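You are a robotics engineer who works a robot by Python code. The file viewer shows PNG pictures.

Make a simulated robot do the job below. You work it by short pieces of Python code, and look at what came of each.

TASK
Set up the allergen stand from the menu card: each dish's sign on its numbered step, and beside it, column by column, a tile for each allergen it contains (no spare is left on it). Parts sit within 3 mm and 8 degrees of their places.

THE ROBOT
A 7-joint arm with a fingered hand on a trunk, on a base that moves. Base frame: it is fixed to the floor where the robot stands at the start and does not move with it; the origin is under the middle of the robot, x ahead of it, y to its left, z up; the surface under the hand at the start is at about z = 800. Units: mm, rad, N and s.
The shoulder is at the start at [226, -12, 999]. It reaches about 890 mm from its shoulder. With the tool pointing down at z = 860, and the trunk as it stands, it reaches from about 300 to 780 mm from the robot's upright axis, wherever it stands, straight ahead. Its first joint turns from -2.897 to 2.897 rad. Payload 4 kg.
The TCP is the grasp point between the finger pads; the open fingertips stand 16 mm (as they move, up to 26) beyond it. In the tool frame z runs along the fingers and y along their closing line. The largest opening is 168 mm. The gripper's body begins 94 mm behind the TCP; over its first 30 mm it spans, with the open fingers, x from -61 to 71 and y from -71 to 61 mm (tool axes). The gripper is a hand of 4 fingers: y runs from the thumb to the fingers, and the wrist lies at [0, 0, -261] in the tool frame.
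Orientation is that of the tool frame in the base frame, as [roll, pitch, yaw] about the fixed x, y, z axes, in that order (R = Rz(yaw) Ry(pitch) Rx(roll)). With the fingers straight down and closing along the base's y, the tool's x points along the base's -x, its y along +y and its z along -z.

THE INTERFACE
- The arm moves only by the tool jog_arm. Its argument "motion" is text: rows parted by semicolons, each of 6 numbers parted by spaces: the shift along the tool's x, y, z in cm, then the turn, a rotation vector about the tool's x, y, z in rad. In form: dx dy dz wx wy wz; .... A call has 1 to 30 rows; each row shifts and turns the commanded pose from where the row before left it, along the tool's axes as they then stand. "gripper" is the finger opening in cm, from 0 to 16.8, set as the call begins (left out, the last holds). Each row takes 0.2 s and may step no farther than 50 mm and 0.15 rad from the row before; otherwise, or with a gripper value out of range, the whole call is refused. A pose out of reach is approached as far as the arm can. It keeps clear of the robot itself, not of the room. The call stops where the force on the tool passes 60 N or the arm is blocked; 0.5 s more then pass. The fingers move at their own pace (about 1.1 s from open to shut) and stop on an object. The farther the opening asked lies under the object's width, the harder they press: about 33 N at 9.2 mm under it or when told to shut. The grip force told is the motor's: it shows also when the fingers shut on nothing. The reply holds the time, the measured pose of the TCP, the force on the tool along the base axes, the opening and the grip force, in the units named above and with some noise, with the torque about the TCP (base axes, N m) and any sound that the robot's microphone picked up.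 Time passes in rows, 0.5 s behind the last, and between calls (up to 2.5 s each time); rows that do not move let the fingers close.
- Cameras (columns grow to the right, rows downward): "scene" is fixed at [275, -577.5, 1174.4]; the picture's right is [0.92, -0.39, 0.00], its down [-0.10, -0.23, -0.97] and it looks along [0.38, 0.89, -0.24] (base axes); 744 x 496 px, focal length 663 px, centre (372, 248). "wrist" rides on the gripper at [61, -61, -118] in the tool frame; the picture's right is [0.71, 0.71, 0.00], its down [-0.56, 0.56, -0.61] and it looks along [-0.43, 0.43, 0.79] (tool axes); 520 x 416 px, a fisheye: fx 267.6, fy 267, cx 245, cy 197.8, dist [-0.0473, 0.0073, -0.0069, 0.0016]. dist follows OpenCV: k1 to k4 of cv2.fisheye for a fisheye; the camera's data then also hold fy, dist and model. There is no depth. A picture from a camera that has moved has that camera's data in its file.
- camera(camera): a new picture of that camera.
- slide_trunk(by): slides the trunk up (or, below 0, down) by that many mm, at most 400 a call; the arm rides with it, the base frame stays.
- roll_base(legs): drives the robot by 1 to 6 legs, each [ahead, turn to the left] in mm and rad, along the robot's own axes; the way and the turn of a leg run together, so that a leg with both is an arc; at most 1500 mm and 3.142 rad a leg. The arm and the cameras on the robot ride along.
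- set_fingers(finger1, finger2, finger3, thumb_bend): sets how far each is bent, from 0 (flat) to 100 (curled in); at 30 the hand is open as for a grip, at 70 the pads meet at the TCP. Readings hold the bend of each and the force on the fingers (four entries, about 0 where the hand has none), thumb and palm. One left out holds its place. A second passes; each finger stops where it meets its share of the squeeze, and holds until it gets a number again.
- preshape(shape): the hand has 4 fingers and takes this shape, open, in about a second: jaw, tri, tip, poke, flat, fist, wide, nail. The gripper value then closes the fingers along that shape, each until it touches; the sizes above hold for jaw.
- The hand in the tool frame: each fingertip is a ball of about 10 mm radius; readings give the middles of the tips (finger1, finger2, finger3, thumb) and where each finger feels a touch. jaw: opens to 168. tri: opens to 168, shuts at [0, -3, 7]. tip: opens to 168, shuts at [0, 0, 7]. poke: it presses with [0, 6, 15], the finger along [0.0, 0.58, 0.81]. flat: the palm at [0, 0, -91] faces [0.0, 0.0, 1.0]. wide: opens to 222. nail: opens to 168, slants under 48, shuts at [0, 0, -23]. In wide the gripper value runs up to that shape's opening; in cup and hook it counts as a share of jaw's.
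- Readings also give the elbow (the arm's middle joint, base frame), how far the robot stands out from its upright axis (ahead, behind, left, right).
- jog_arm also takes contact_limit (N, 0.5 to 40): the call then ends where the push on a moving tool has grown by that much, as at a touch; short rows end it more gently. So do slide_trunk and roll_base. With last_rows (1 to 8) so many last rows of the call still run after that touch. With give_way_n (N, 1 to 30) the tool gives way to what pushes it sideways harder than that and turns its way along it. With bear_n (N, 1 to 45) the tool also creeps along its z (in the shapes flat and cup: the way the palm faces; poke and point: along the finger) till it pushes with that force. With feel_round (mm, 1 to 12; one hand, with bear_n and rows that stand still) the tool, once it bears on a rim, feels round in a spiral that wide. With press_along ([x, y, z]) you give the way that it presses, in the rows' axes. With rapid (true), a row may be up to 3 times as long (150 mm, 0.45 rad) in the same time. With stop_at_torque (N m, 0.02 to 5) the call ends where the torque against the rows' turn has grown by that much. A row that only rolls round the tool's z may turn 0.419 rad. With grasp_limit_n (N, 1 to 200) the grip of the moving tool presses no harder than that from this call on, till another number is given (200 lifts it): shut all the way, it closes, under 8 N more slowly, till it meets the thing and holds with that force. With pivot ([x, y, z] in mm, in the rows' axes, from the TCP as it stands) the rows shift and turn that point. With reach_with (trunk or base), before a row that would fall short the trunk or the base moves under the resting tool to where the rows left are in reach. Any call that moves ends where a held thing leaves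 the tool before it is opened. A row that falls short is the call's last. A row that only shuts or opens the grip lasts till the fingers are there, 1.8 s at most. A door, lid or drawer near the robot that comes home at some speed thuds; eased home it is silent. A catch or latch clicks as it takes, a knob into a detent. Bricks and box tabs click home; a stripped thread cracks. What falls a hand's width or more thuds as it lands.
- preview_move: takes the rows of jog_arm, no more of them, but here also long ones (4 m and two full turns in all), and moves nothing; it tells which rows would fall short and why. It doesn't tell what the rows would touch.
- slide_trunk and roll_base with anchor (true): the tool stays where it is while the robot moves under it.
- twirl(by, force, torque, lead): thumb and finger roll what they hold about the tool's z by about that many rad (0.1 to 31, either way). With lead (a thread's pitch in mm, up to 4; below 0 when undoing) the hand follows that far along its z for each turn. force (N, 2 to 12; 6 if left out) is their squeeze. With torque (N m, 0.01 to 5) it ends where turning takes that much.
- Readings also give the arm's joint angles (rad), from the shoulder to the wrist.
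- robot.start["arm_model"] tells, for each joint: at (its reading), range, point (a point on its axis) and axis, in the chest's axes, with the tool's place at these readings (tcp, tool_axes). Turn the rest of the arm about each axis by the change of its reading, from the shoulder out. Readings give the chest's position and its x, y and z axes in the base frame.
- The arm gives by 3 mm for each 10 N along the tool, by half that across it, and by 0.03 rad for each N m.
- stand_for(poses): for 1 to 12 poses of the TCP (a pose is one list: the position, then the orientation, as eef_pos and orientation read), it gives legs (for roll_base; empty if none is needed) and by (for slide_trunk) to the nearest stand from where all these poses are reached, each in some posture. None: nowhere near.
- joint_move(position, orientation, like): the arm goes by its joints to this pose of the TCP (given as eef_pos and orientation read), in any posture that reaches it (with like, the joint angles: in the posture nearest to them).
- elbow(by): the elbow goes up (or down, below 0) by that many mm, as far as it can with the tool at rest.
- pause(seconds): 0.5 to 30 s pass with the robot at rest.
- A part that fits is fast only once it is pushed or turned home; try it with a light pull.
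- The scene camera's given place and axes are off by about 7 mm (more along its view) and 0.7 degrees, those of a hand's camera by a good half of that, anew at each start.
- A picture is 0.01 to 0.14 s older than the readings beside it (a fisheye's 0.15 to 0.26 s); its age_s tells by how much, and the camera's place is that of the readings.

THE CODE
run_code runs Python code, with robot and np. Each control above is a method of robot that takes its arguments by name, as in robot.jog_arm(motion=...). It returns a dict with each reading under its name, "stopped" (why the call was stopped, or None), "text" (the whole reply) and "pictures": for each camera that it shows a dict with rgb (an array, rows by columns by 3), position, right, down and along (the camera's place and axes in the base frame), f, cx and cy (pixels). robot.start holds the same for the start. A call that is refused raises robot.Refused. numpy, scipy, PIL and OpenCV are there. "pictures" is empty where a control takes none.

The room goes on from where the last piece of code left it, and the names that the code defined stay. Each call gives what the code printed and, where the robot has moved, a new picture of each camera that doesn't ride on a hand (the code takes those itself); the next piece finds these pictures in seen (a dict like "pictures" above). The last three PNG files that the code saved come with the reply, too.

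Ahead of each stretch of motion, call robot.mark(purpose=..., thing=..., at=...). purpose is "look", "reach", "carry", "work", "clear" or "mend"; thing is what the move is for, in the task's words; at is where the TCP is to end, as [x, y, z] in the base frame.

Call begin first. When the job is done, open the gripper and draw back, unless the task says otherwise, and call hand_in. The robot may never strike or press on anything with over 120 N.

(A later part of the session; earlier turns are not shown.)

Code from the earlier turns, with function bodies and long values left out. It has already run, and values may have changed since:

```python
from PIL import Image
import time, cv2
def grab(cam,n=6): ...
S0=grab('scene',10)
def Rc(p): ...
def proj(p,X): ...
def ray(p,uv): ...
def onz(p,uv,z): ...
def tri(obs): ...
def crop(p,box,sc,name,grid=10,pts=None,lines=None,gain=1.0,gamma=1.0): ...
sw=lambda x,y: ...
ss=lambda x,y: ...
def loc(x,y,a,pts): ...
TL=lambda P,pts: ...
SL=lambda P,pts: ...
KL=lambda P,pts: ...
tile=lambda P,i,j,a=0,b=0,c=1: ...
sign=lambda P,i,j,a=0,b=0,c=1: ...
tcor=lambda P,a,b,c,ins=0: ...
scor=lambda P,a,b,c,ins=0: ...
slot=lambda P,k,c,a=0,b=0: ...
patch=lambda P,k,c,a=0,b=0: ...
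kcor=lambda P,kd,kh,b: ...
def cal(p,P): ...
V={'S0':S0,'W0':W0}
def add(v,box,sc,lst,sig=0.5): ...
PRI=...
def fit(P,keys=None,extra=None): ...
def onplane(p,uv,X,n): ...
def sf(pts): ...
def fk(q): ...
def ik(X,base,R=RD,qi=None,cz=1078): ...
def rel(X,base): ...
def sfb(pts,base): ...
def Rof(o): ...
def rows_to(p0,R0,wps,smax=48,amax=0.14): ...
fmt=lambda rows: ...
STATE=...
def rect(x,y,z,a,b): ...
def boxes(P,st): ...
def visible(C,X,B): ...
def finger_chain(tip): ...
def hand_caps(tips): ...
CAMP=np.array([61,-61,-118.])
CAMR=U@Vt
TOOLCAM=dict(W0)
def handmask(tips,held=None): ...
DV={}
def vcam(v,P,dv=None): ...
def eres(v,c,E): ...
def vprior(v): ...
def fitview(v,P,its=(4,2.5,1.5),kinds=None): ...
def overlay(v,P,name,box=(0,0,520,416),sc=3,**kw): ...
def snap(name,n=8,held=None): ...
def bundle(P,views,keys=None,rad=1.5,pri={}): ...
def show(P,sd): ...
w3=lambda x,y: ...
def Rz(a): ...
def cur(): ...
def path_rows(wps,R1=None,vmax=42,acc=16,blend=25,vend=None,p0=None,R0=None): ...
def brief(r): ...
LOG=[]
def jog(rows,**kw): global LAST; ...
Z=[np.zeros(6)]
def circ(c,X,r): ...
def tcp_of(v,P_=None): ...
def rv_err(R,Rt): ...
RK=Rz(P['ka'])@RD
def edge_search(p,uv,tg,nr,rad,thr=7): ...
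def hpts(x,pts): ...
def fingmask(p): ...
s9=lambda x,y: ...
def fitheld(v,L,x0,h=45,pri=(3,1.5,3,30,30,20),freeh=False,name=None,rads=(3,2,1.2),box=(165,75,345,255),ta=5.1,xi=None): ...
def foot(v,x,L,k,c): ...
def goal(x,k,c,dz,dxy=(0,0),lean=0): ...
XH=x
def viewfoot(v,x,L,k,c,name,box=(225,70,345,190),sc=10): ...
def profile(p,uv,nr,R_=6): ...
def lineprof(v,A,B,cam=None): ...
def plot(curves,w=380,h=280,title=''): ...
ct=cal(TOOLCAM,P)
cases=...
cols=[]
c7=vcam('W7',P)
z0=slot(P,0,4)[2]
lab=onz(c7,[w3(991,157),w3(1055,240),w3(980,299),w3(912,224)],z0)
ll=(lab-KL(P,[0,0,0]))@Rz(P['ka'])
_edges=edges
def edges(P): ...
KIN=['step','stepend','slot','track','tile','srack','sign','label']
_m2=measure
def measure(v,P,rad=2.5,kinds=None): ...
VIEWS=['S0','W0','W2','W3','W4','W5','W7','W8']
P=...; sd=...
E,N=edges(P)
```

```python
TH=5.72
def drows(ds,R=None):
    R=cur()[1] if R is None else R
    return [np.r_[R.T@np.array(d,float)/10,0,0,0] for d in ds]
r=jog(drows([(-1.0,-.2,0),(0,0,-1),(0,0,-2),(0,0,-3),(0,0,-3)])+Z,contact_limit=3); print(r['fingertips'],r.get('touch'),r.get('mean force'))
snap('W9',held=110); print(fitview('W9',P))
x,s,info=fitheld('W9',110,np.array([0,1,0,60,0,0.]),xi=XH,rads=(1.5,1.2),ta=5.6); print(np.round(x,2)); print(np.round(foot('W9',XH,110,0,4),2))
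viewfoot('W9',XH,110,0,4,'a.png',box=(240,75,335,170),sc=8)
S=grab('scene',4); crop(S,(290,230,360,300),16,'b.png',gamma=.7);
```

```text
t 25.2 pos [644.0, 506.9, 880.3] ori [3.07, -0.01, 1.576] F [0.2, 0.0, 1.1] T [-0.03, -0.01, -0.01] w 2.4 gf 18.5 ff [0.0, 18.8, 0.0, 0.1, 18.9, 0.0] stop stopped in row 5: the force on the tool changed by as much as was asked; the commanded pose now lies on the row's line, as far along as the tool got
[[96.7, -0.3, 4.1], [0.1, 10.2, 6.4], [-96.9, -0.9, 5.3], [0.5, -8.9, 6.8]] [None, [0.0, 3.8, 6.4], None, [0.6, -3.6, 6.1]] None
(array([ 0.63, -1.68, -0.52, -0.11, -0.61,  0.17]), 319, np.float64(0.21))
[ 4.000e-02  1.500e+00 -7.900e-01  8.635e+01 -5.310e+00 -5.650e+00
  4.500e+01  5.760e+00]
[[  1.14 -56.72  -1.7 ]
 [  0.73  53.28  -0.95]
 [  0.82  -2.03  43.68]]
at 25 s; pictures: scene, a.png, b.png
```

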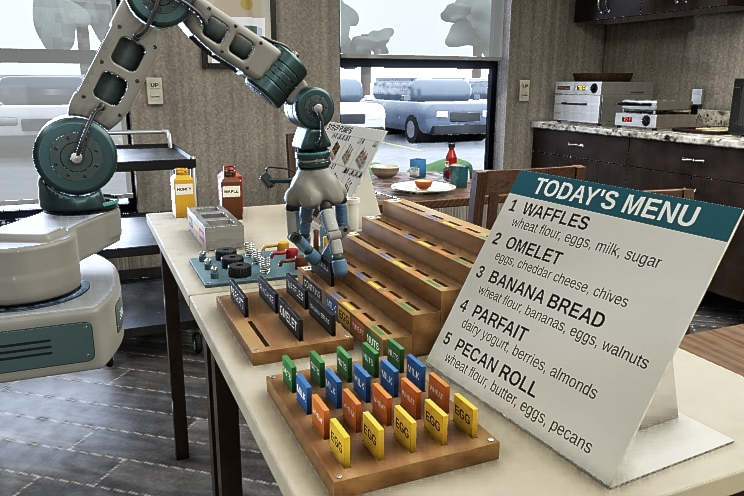

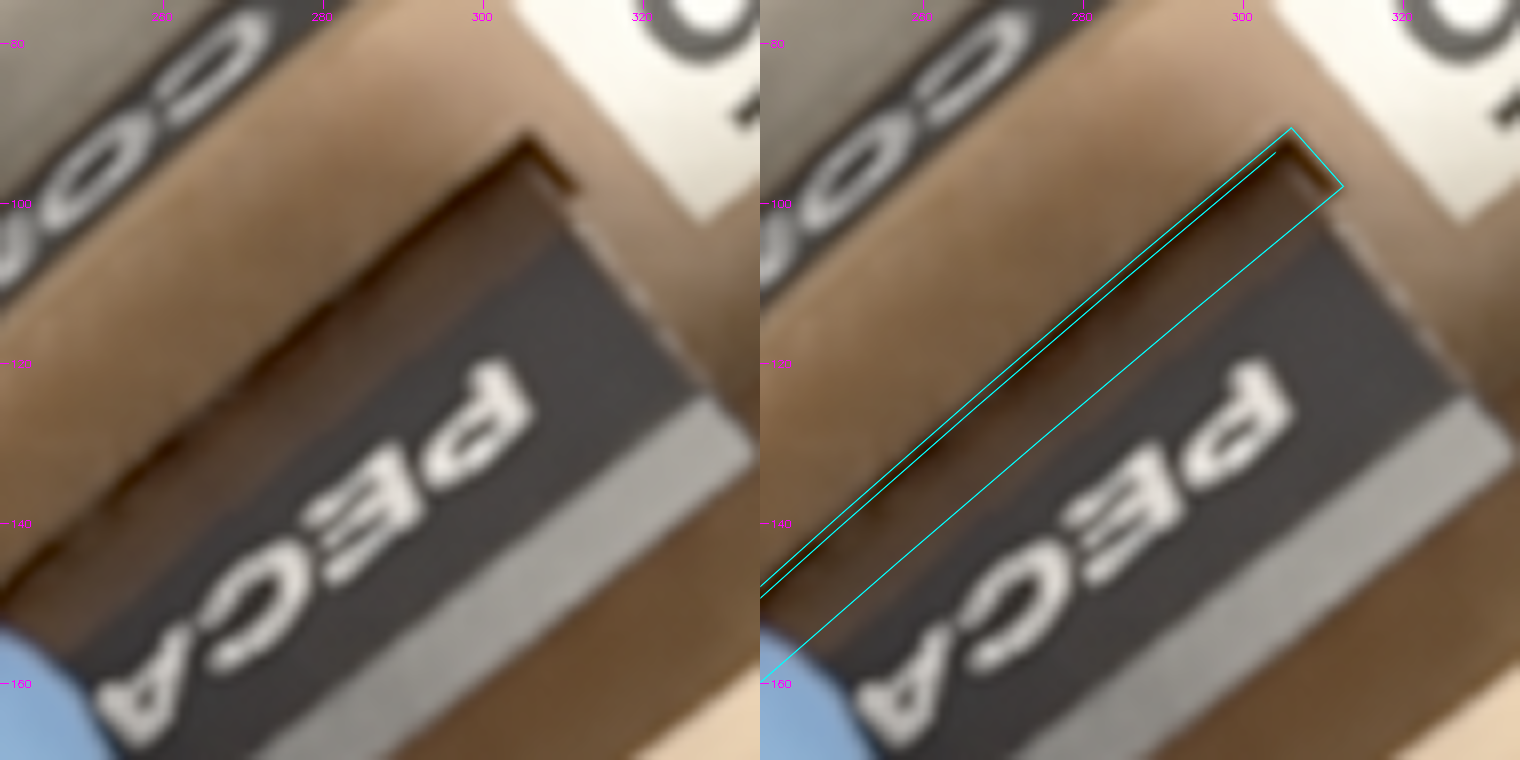

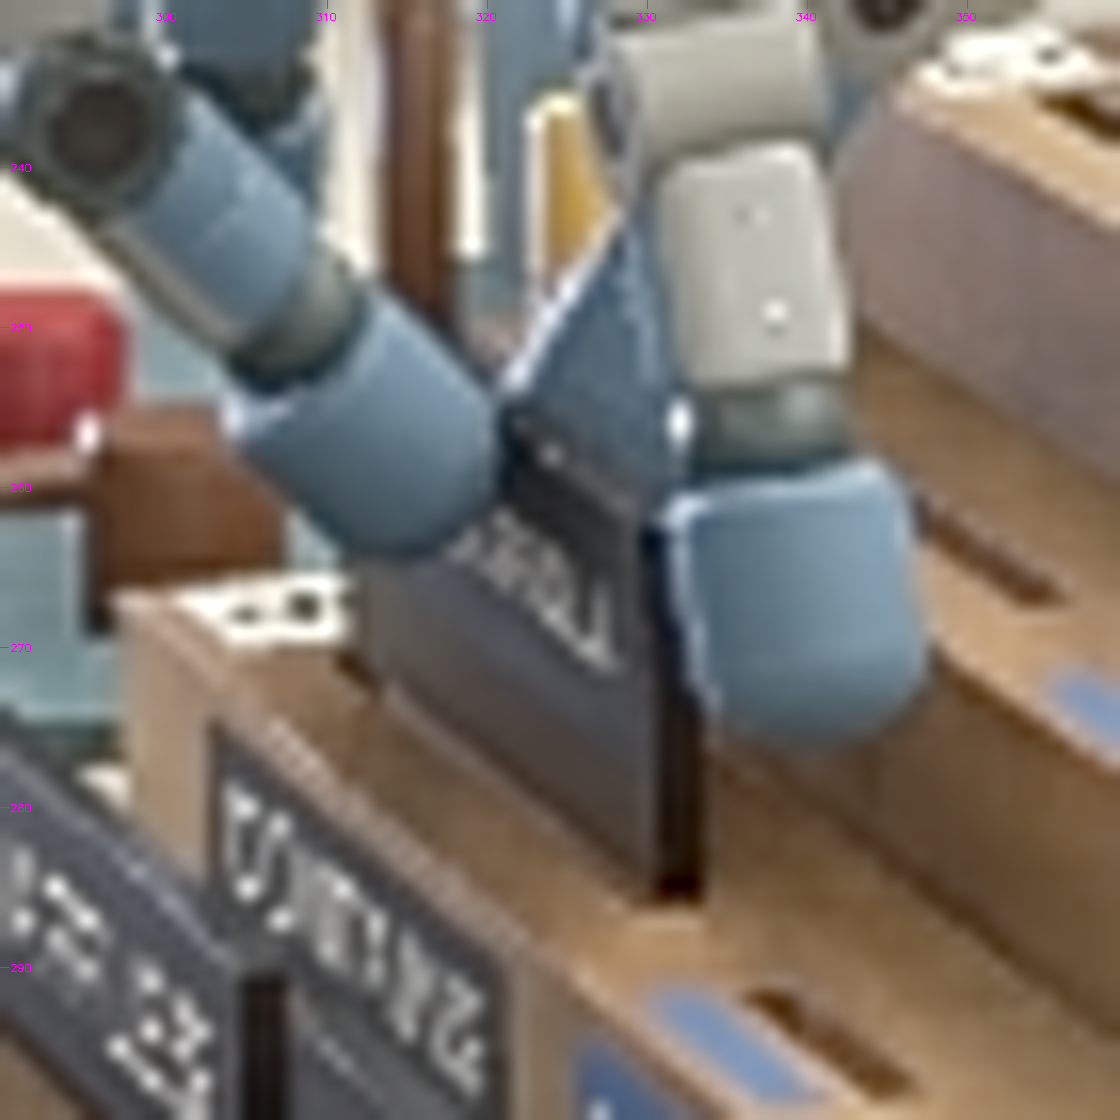

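```python
for l in LOG:
    q=np.array(l['joint angles']); pf,Rf,_=fk(q); A=np.array(l['chest axes']).T; pw=np.array(l['chest position'])+A@pf
    print(l['time_s'],l['eef_pos'],np.round(pw-np.array(l['eef_pos']),1),l['joint angles'],l['chest position'])
for v in ['W3','W4','W5','W6','W7','W8','W9']:
    p,R=tcp_of(v); Rn=Rc(V[v]).T@CAMR; pn=V[v]['position']-Rn@CAMP
    print(v,'vis',np.round(p,1),'eef-vis',np.round(V[v]['eef']-p,1),rv_err(Rof(V[v]['ori']),R),'camdata-vis',np.round(pn-p,1),rv_err(Rn,R),V[v]['age_s'])
```

```text
12.3 [515.5, 342.6, 1010.5] [-2.   0.5 -1.2] [-0.113, 0.225, -0.588, 2.447, 0.01, 1.279, -0.138] [119.7, 349.5, 1078.8]
14.5 [480.2, 321.9, 899.5] [-1.6  2.  -0.1] [-0.651, 1.281, -0.19, 2.573, 0.0, 0.766, -0.649] [119.8, 349.4, 1079.0]
15.5 [484.1, 323.8, 869.0] [-1.8  1.3  1.3] [-0.7, 1.328, -0.058, 2.578, -0.002, 0.62, -0.639] [119.7, 349.5, 1079.0]
16.6 [483.3, 321.9, 854.2] [0.1 2.  1.6] [-0.78, 1.421, 0.044, 2.534, -0.002, 0.56, -0.649] [119.7, 349.5, 1078.9]
17.4 [482.7, 323.5, 855.2] [-1.1  0.5  1.2] [-0.88, 1.532, 0.089, 2.473, -0.002, 0.576, -0.661] [119.6, 349.7, 1078.9]
19.2 [482.4, 322.7, 857.5] [-1.6  1.2 -0.6] [-0.878, 1.536, 0.087, 2.473, -0.005, 0.581, -0.665] [119.6, 349.7, 1078.9]
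22.4 [644.0, 505.5, 896.6] [-0.4 -0.2 -0. ] [-1.073, 1.026, 0.403, 1.829, 0.002, 0.916, 0.028] [120.7, 348.1, 1077.6]
23.7 [643.9, 508.2, 882.9] [ 0.3 -2.1  0.7] [-1.108, 1.077, 0.384, 1.915, -0.014, 0.77, 0.026] [120.5, 348.1, 1077.6]
25.2 [644.0, 506.9, 880.3] [-0.1 -0.4  0.7] [-1.107, 1.075, 0.389, 1.918, -0.014, 0.763, 0.024] [120.5, 348.1, 1077.6]
W3 vis [ 514.9  342.1 1008.3] eef-vis [0.6 0.5 2.2] [1.9 0.5 1.1] camdata-vis [-0.7 -0.3  0.8] [-0.6  0.5 -0. ] 0.185
W4 vis [479.5 323.4 899. ] eef-vis [ 0.7 -1.5  0.5] [-0.3  1.6 -3.7] camdata-vis [ 1.4  0.5 -0.6] [ 2.6  3.1 -0.9] 0.184
W5 vis [484.  323.9 855.2] eef-vis [-0.7 -2.  -1. ] [-1.1 -0.5 -2.4] camdata-vis [-0.5 -0.3  0.3] [ 0.1  0.1 -0.7] 0.211
W6 vis [481.8 323.5 855.9] eef-vis [ 0.6 -0.8  1.6] [ 5.4 -3.6 -0.5] camdata-vis [-0.5  0.2 -0.5] [ 5.8 -0.9 -0.3] 0.189
W7 vis [643.1 506.5 898.4] eef-vis [ 0.9 -1.  -1.8] [-0.5 -1.9 -2.5] camdata-vis [-0.5 -0.2 -1.7] [ 1.6 -0.5 -0.2] 0.2
W8 vis [644.5 507.7 882.3] eef-vis [-0.6  0.5  0.6] [-1.   0.8 -2.3] camdata-vis [0.3 0.5 1.1] [ 0.4 -0.9  0.6] 0.198
W9 vis [644.2 506.8 880.1] eef-vis [-0.2  0.1  0.2] [-1.8  0.4 -1.8] camdata-vis [-0.7  1.7  0.5] [ 0.1  0.6 -0.2] 0.192
at 25 s; pictures: none, as the robot has not moved
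```

```python
r=robot.pause(seconds=0.5); LAST=r; brief(r); print(r['text'])
snap('W10',held=110); print(fitview('W10',P))
for v in ['W9','W10']:
    p,R=tcp_of(v); print(v,np.round(p,2),rv_err(R,RK),np.round(foot(v,XH,110,0,4),2).tolist())
```

```text
t 25.8 pos [644.0, 506.9, 880.4] ori [3.07, -0.01, 1.576] F [0.3, 0.1, 0.9] T [-0.03, -0.02, 0.01] w 2.4 gf 17.7 ff [0.0, 18.1, 0.1, 0.0, 18.3, 0.0] stop None
time_s: 25.8
eef_pos: [644.0, 506.9, 880.4]
orientation: [3.07, -0.01, 1.576]
ft_force: [0.3, 0.1, 0.9]
mean force: [0.4, 0.02, 0.51]
torque: [-0.03, -0.02, 0.01]
width: 2.4
gripper_force: 17.7
shape: tip
bend: [27.0, 70.0, 27.0, 69.0]
finger forces: [0.0, 18.1, 0.1, 0.0, 18.3, 0.0]
fingertips: [[96.7, -0.3, 4.1], [0.0, 8.7, 5.8], [-96.9, -0.9, 5.3], [0.5, -8.9, 6.8]]
touch: [-, [-0.1, 3.0, 6.1], -, [-0.4, -2.7, 5.3]]
joint angles: [-1.107, 1.075, 0.389, 1.918, -0.014, 0.763, 0.024]
elbow: [390.6, 499.4, 1305.6]
trunk travel left (down, up): [-562.0, 28.0]
robot x, y, heading: [119.0, 348.7, -0.015]
stands out: [580.0, 262.0, 273.0, 267.0]
chest position: [120.5, 348.1, 1077.6]
chest axes: [[0.9999, -0.0116, 0.0], [0.0116, 0.9999, -0.0001], [0.0, 0.0001, 1.0]]
(array([ 0.43, -1.68, -0.64, -0.19, -1.03,  0.27]), 317, np.float64(0.22))
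W9 [644.18 506.75 880.06] [ 12.2 -72.    2.6] [[1.14, -56.72, -1.7], [0.73, 53.28, -0.95], [0.82, -2.03, 43.68]]
W10 [644.01 506.74 880.07] [ 12.1 -72.3   2.6] [[0.99, -56.73, -1.69], [0.58, 53.27, -0.95], [0.66, -2.03, 43.68]]
at 26 s; pictures: scene
```

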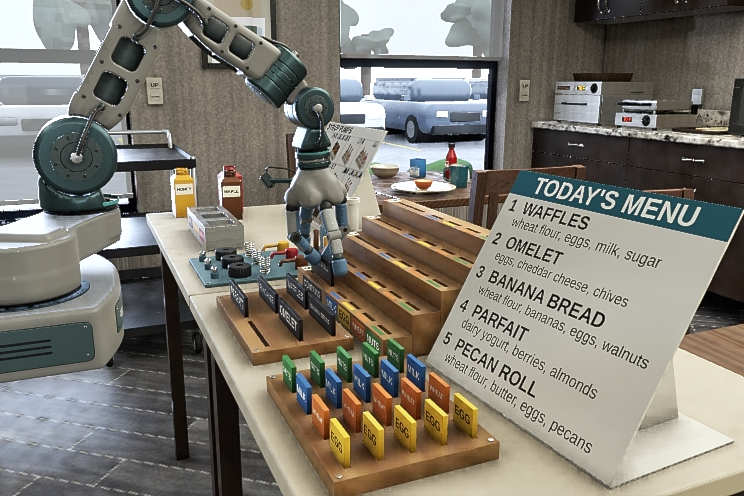

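```python
r=jog(drows([(0,0,2.0),(-.8,1.3,0.5),(0,0,-1.0)])+Z)
snap('W11',held=110); print(fitview('W11',P))
x,s,info=fitheld('W11',110,np.array([0,1,0,60,0,0.]),xi=XH,rads=(1.5,1.2),ta=5.6); print(np.round(x,2).tolist())
for v in ['W10','W11']:
    p,R=tcp_of(v); print(v,np.round(p,2),rv_err(R,RK),np.round(foot(v,XH,110,0,4),2).tolist())
print(np.round(foot('W11',x,110,0,4),2).tolist())
viewfoot('W11',XH,110,0,4,'a.png',box=(240,75,335,170),sc=8)
```

```text
t 26.8 pos [644.1, 507.5, 881.7] ori [3.07, -0.011, 1.576] F [0.8, -1.4, -0.1] T [-0.04, 0.01, 0.0] w 2.2 gf 18.4 ff [0.0, 18.0, 0.0, 0.0, 18.0, 0.0] stop None
(array([-0.13, -1.88, -0.92,  0.3 , -0.97, -0.78]), 327, np.float64(0.25))
[0.02, 1.2, -0.95, 60.28, 3.09, -6.67, 45.0, 5.64]
W10 [644.01 506.74 880.07] [ 12.1 -72.3   2.6] [[0.99, -56.73, -1.69], [0.58, 53.27, -0.95], [0.66, -2.03, 43.68]]
W11 [642.72 507.7  881.24] [ 12.4 -71.8   3. ] [[-0.31, -55.76, -0.53], [-0.76, 54.24, 0.24], [-0.64, -1.07, 44.85]]
[[-0.39, -55.02, 0.0], [-1.49, 54.97, 1.63], [-1.46, -0.7, 45.81]]
at 27 s; pictures: scene, a.png
```

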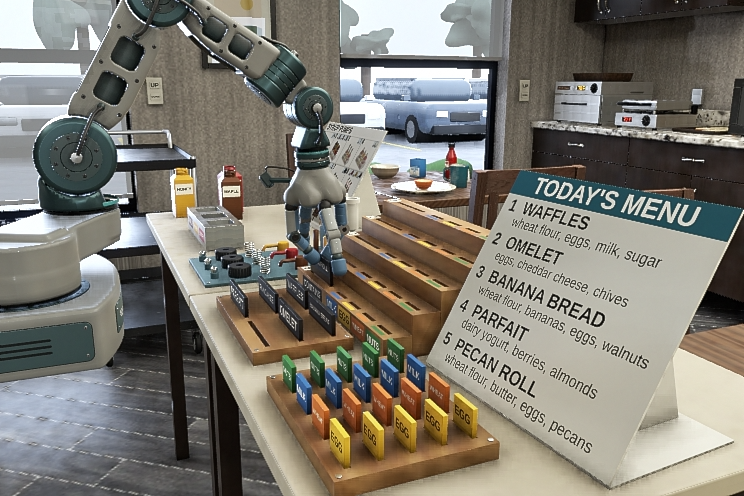

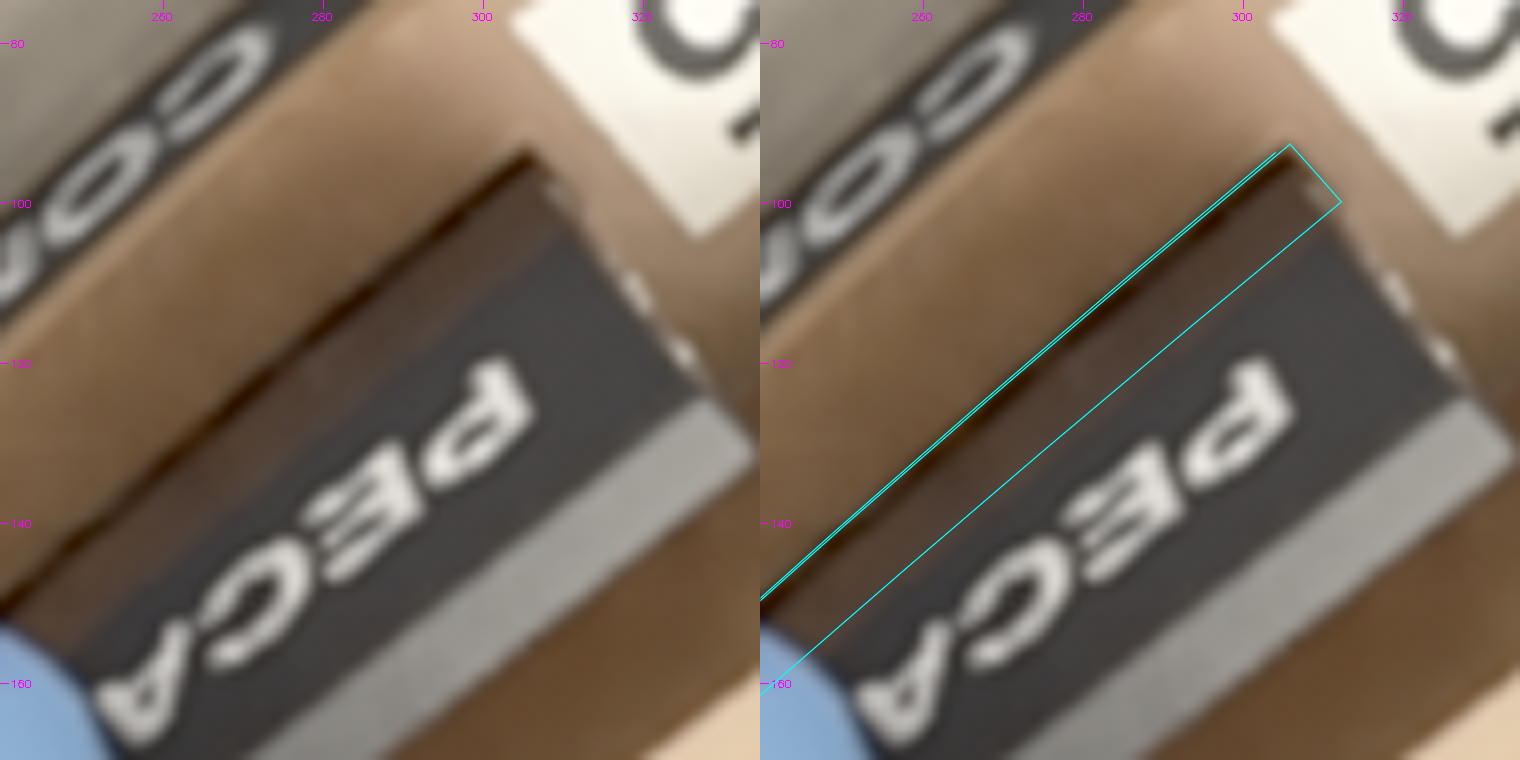

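```python
ct=cal(TOOLCAM,P); cols=[]
for v in ['W7','W8','W10','W11']:
    col=[]
    for a,b in [(8,28),(30,50)]:
        ts,pr=lineprof(v,hpts(XH,[(a,-2.5,45)])[0],hpts(XH,[(b,-2.5,45)])[0],ct); col.append(plot([(ts,np.clip(pr[:,k],0,90)) for k in range(3)],title=v+f' {a}'))
    ts,pr=lineprof(v,hpts(XH,[(55,-2.5,45)])[0],hpts(XH,[(55,2,45)])[0],ct); col.append(plot([(ts,pr[:,k]) for k in range(3)],title=v+' end'))
    cols.append(np.vstack(col))
Image.fromarray(np.hstack(cols)).save('a.png')
S=grab('scene',6); S11=S
crop(S,(305,260,340,292),32,'b.png',gamma=.7);
crop(S0,(305,260,340,292),32,'c.png',gamma=.7);
```

```text
at 27 s; pictures: a.png, b.png, c.png
```

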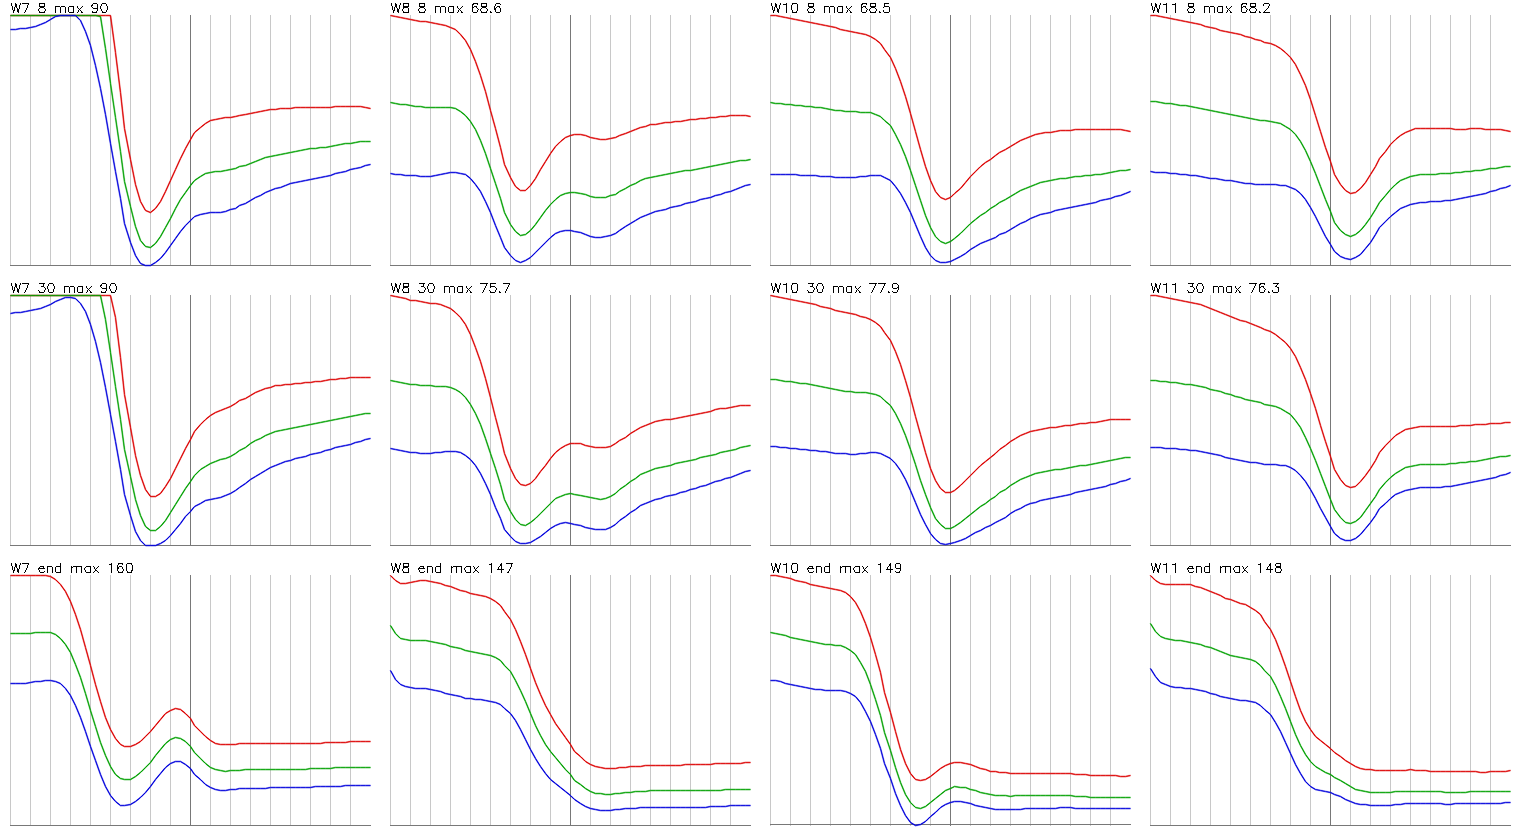

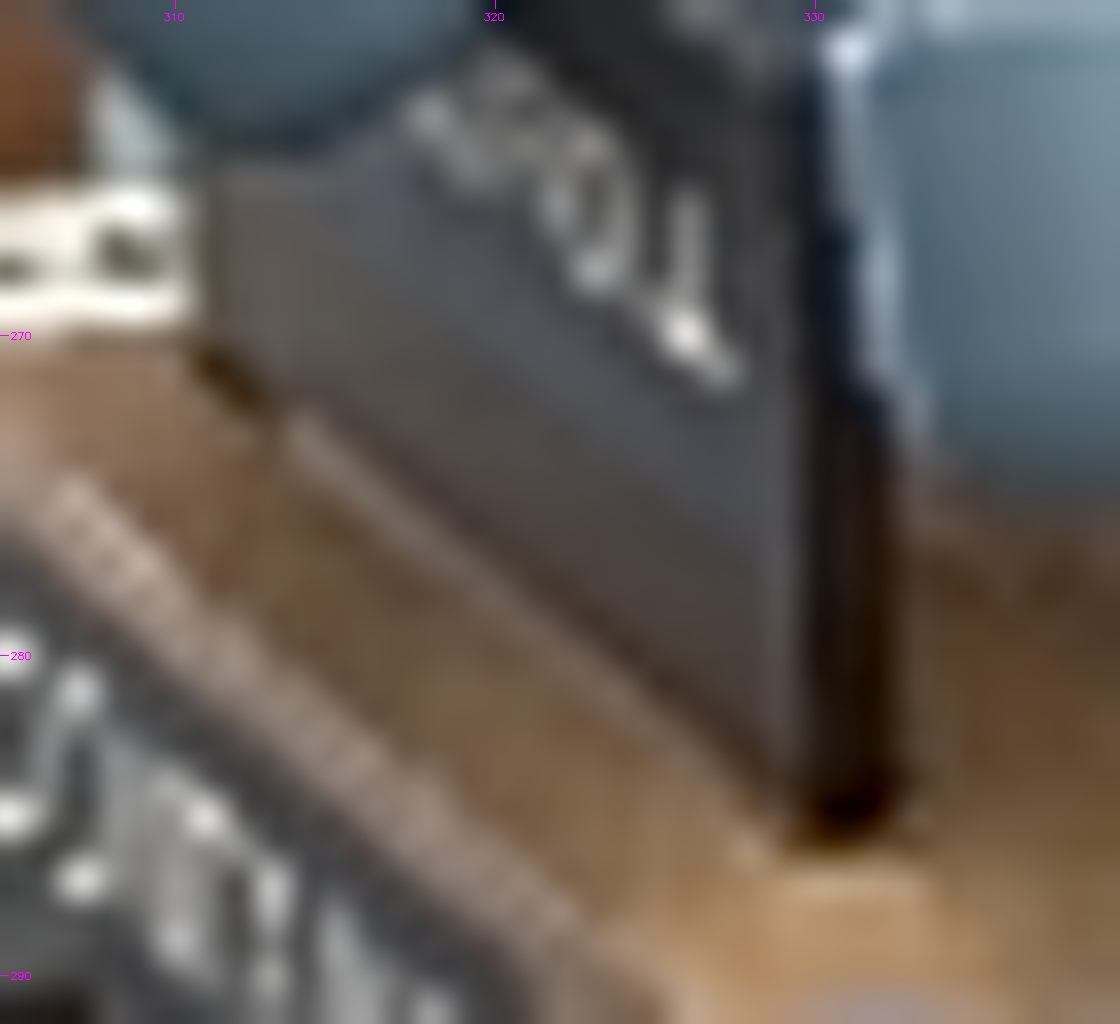

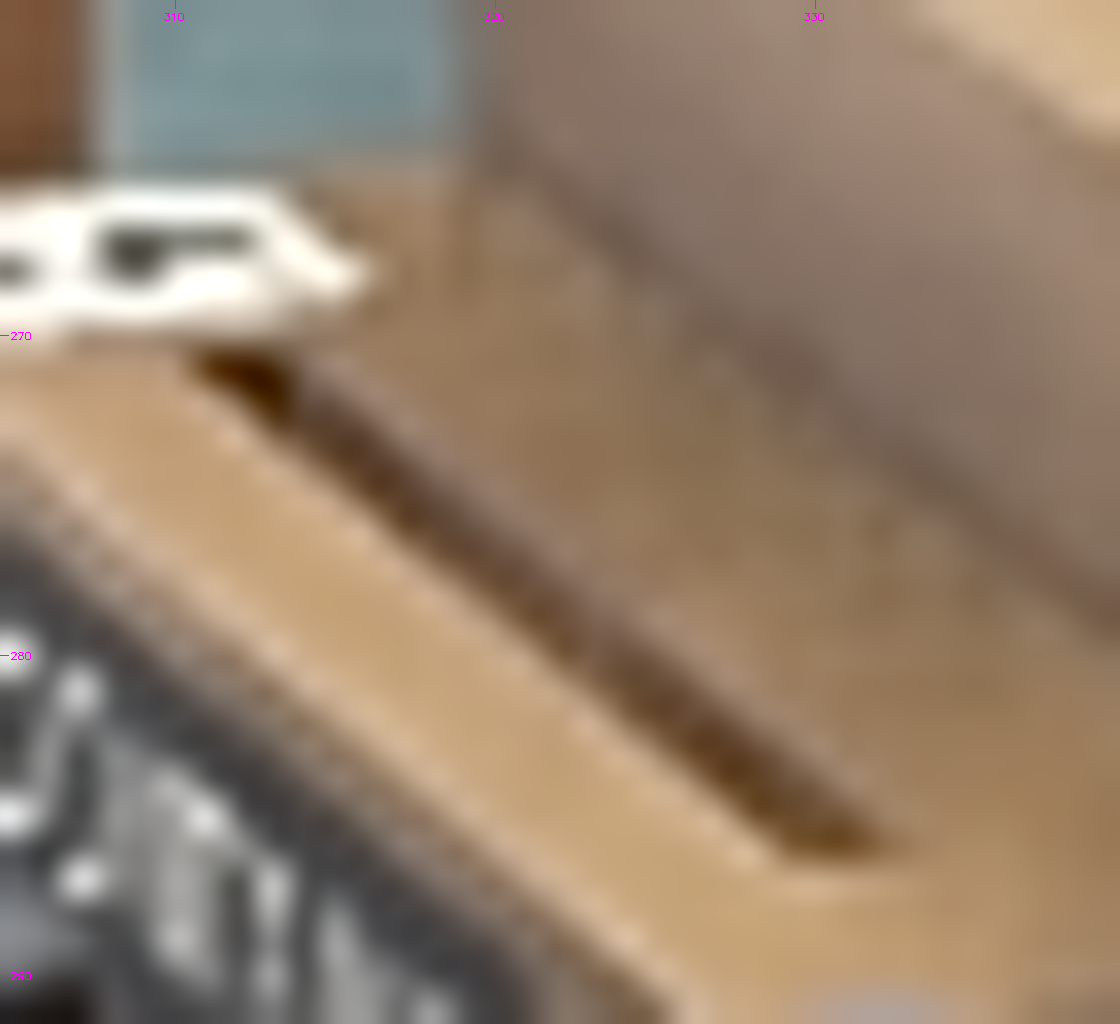

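```python
r=jog(drows([(0,0,-1),(0,0,-2),(0,0,-2.5),(0,0,-2.5)])+Z,contact_limit=3); print(r['fingertips'],r.get('touch'),r.get('mean force'))
snap('W12',held=110); print(fitview('W12',P))
for v in ['W11','W12']:
    p,R=tcp_of(v); print(v,np.round(p,2),rv_err(R,RK),np.round(foot(v,XH,110,0,4),2).tolist())
viewfoot('W12',XH,110,0,4,'a.png',box=(240,75,335,170),sc=8)
S=grab('scene',4); crop(S,(290,230,360,300),16,'b.png',gamma=.7);
```

```text
t 28.1 pos [642.7, 507.6, 874.6] ori [3.07, -0.01, 1.576] F [0.9, 0.4, -0.9] T [0.03, -0.03, -0.03] w 2.2 gf 17.6 ff [0.0, 18.2, 0.1, 0.1, 17.8, 0.0] stop None
[[96.7, -0.3, 4.1], [0.0, 8.7, 5.8], [-96.9, -0.9, 5.3], [0.5, -8.9, 6.8]] [None, [-0.4, 3.1, 5.9], None, [-0.2, -3.3, 5.9]] None
(array([-0.19,  0.17,  0.02, -0.65,  0.27, -0.25]), 298, np.float64(0.22))
W11 [642.72 507.7  881.24] [ 12.4 -71.8   3. ] [[-0.31, -55.76, -0.53], [-0.76, 54.24, 0.24], [-0.64, -1.07, 44.85]]
W12 [641.91 508.51 873.75] [ 11.8 -71.    1.9] [[-1.21, -54.97, -7.99], [-1.54, 55.03, -7.29], [-1.44, -0.26, 37.36]]
at 28 s; pictures: scene, a.png, b.png
```

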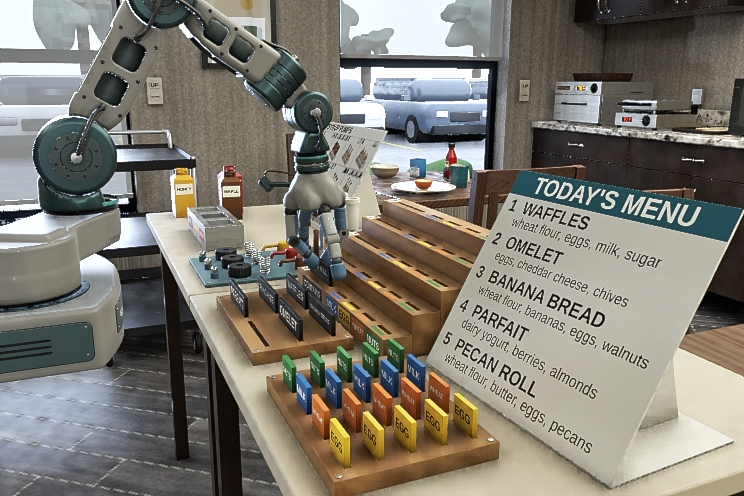

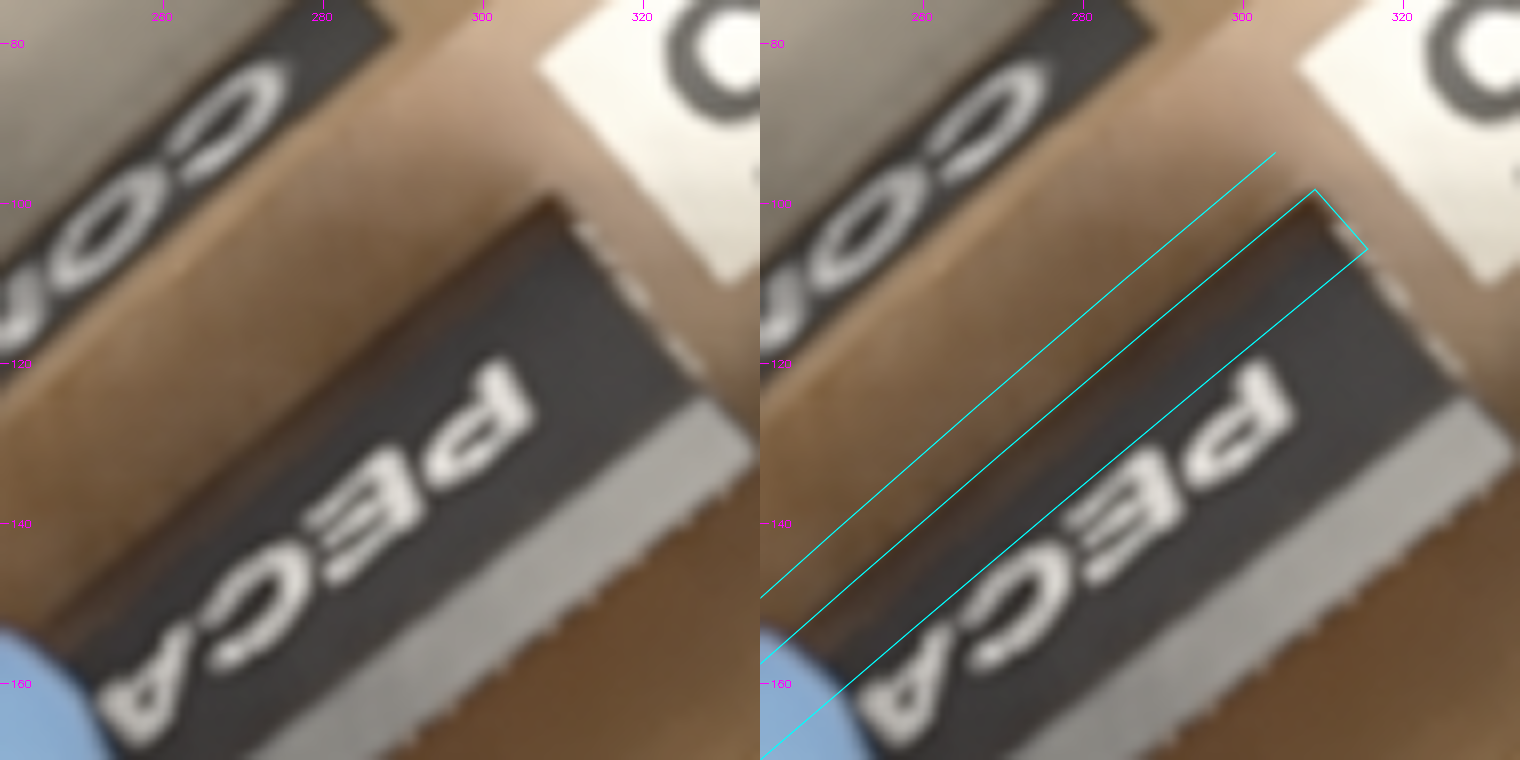

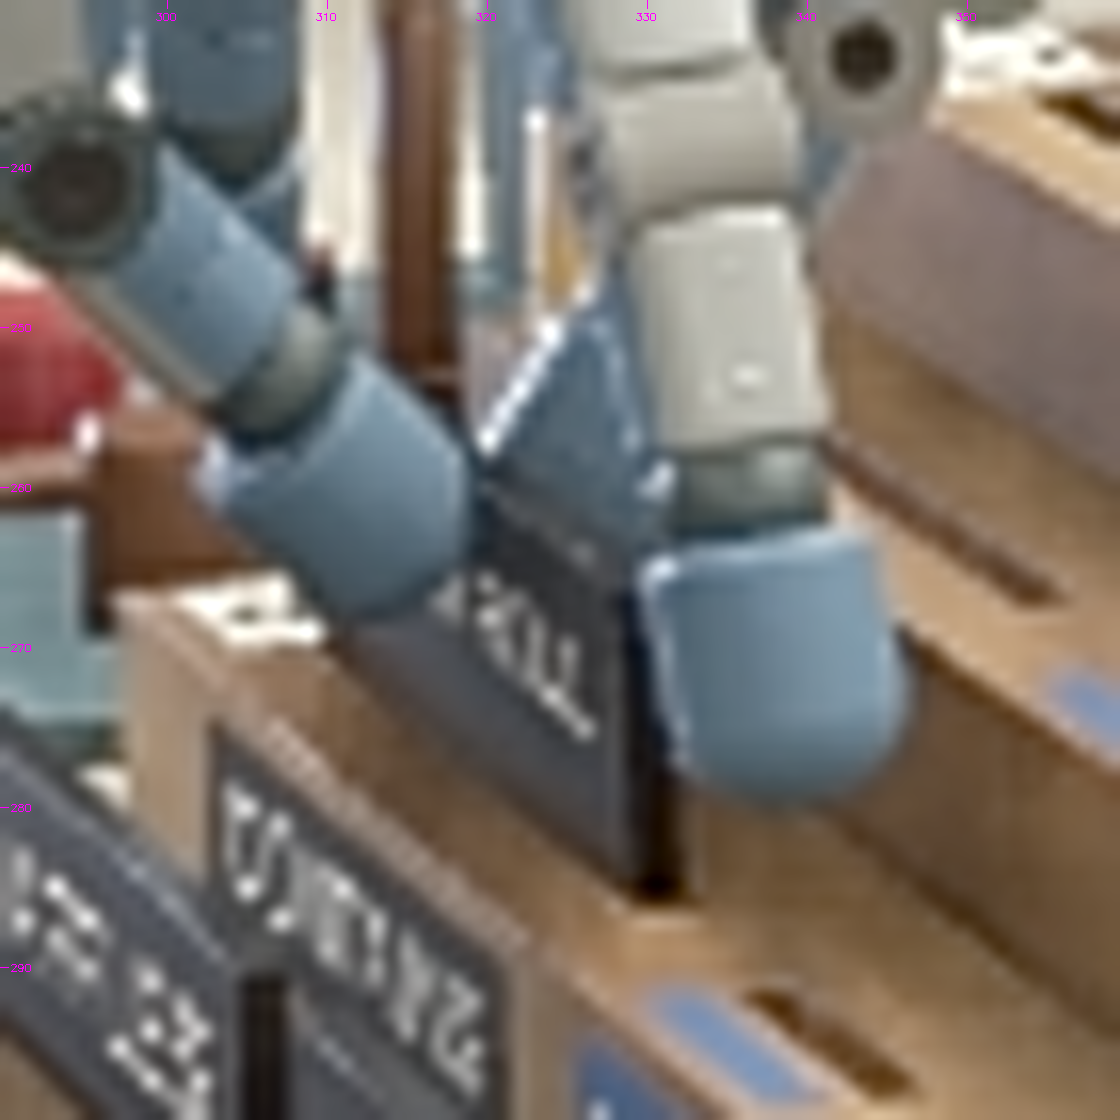

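```python
robot.mark(purpose='clear',thing='PECAN ROLL sign',at=[642,508,915])
r=jog(Z,gripper=0.9); print(r['fingertips'],r.get('touch'),r['bend'],r.get('sound'))
STATE['placed'].add((0,4))
snap('W13'); print(fitview('W13',P))
def placedlines(v,k,c):
    cv=vcam(v,P) if isinstance(v,str) else v; a=55 if c==4 else 20; o=slot(P,k,c)
    return [proj(cv,o+np.linspace(*e,6)@Rz(P['ka']).T) for e in rect(0,0,33,2.8,a)]
crop(V['W13'],(150,60,360,270),6,'a.png',grid=20,gamma=.7,lines=placedlines('W13',0,4));
S=grab('scene',4); crop(S,(290,230,360,300),16,'b.png',gamma=.7);
```

```text
t 29.3 pos [642.7, 507.5, 874.9] ori [3.07, -0.011, 1.576] F [0.1, 0.0, -0.8] T [0.02, 0.03, 0.0] w 9.5 gf 0.1 ff [0.1, 0.0, 0.0, 0.0, 0.0, 0.1] stop None
[[113.1, -0.4, -3.8], [0.7, 12.5, 6.4], [-110.7, -0.9, -2.8], [0.1, -12.7, 6.4]] None [15.0, 68.0, 17.0, 68.0] None
(array([-0.26, -0.35, -0.57, -0.64,  0.1 ,  0.62]), 292, np.float64(0.2))
at 29 s; pictures: scene, a.png, b.png
```

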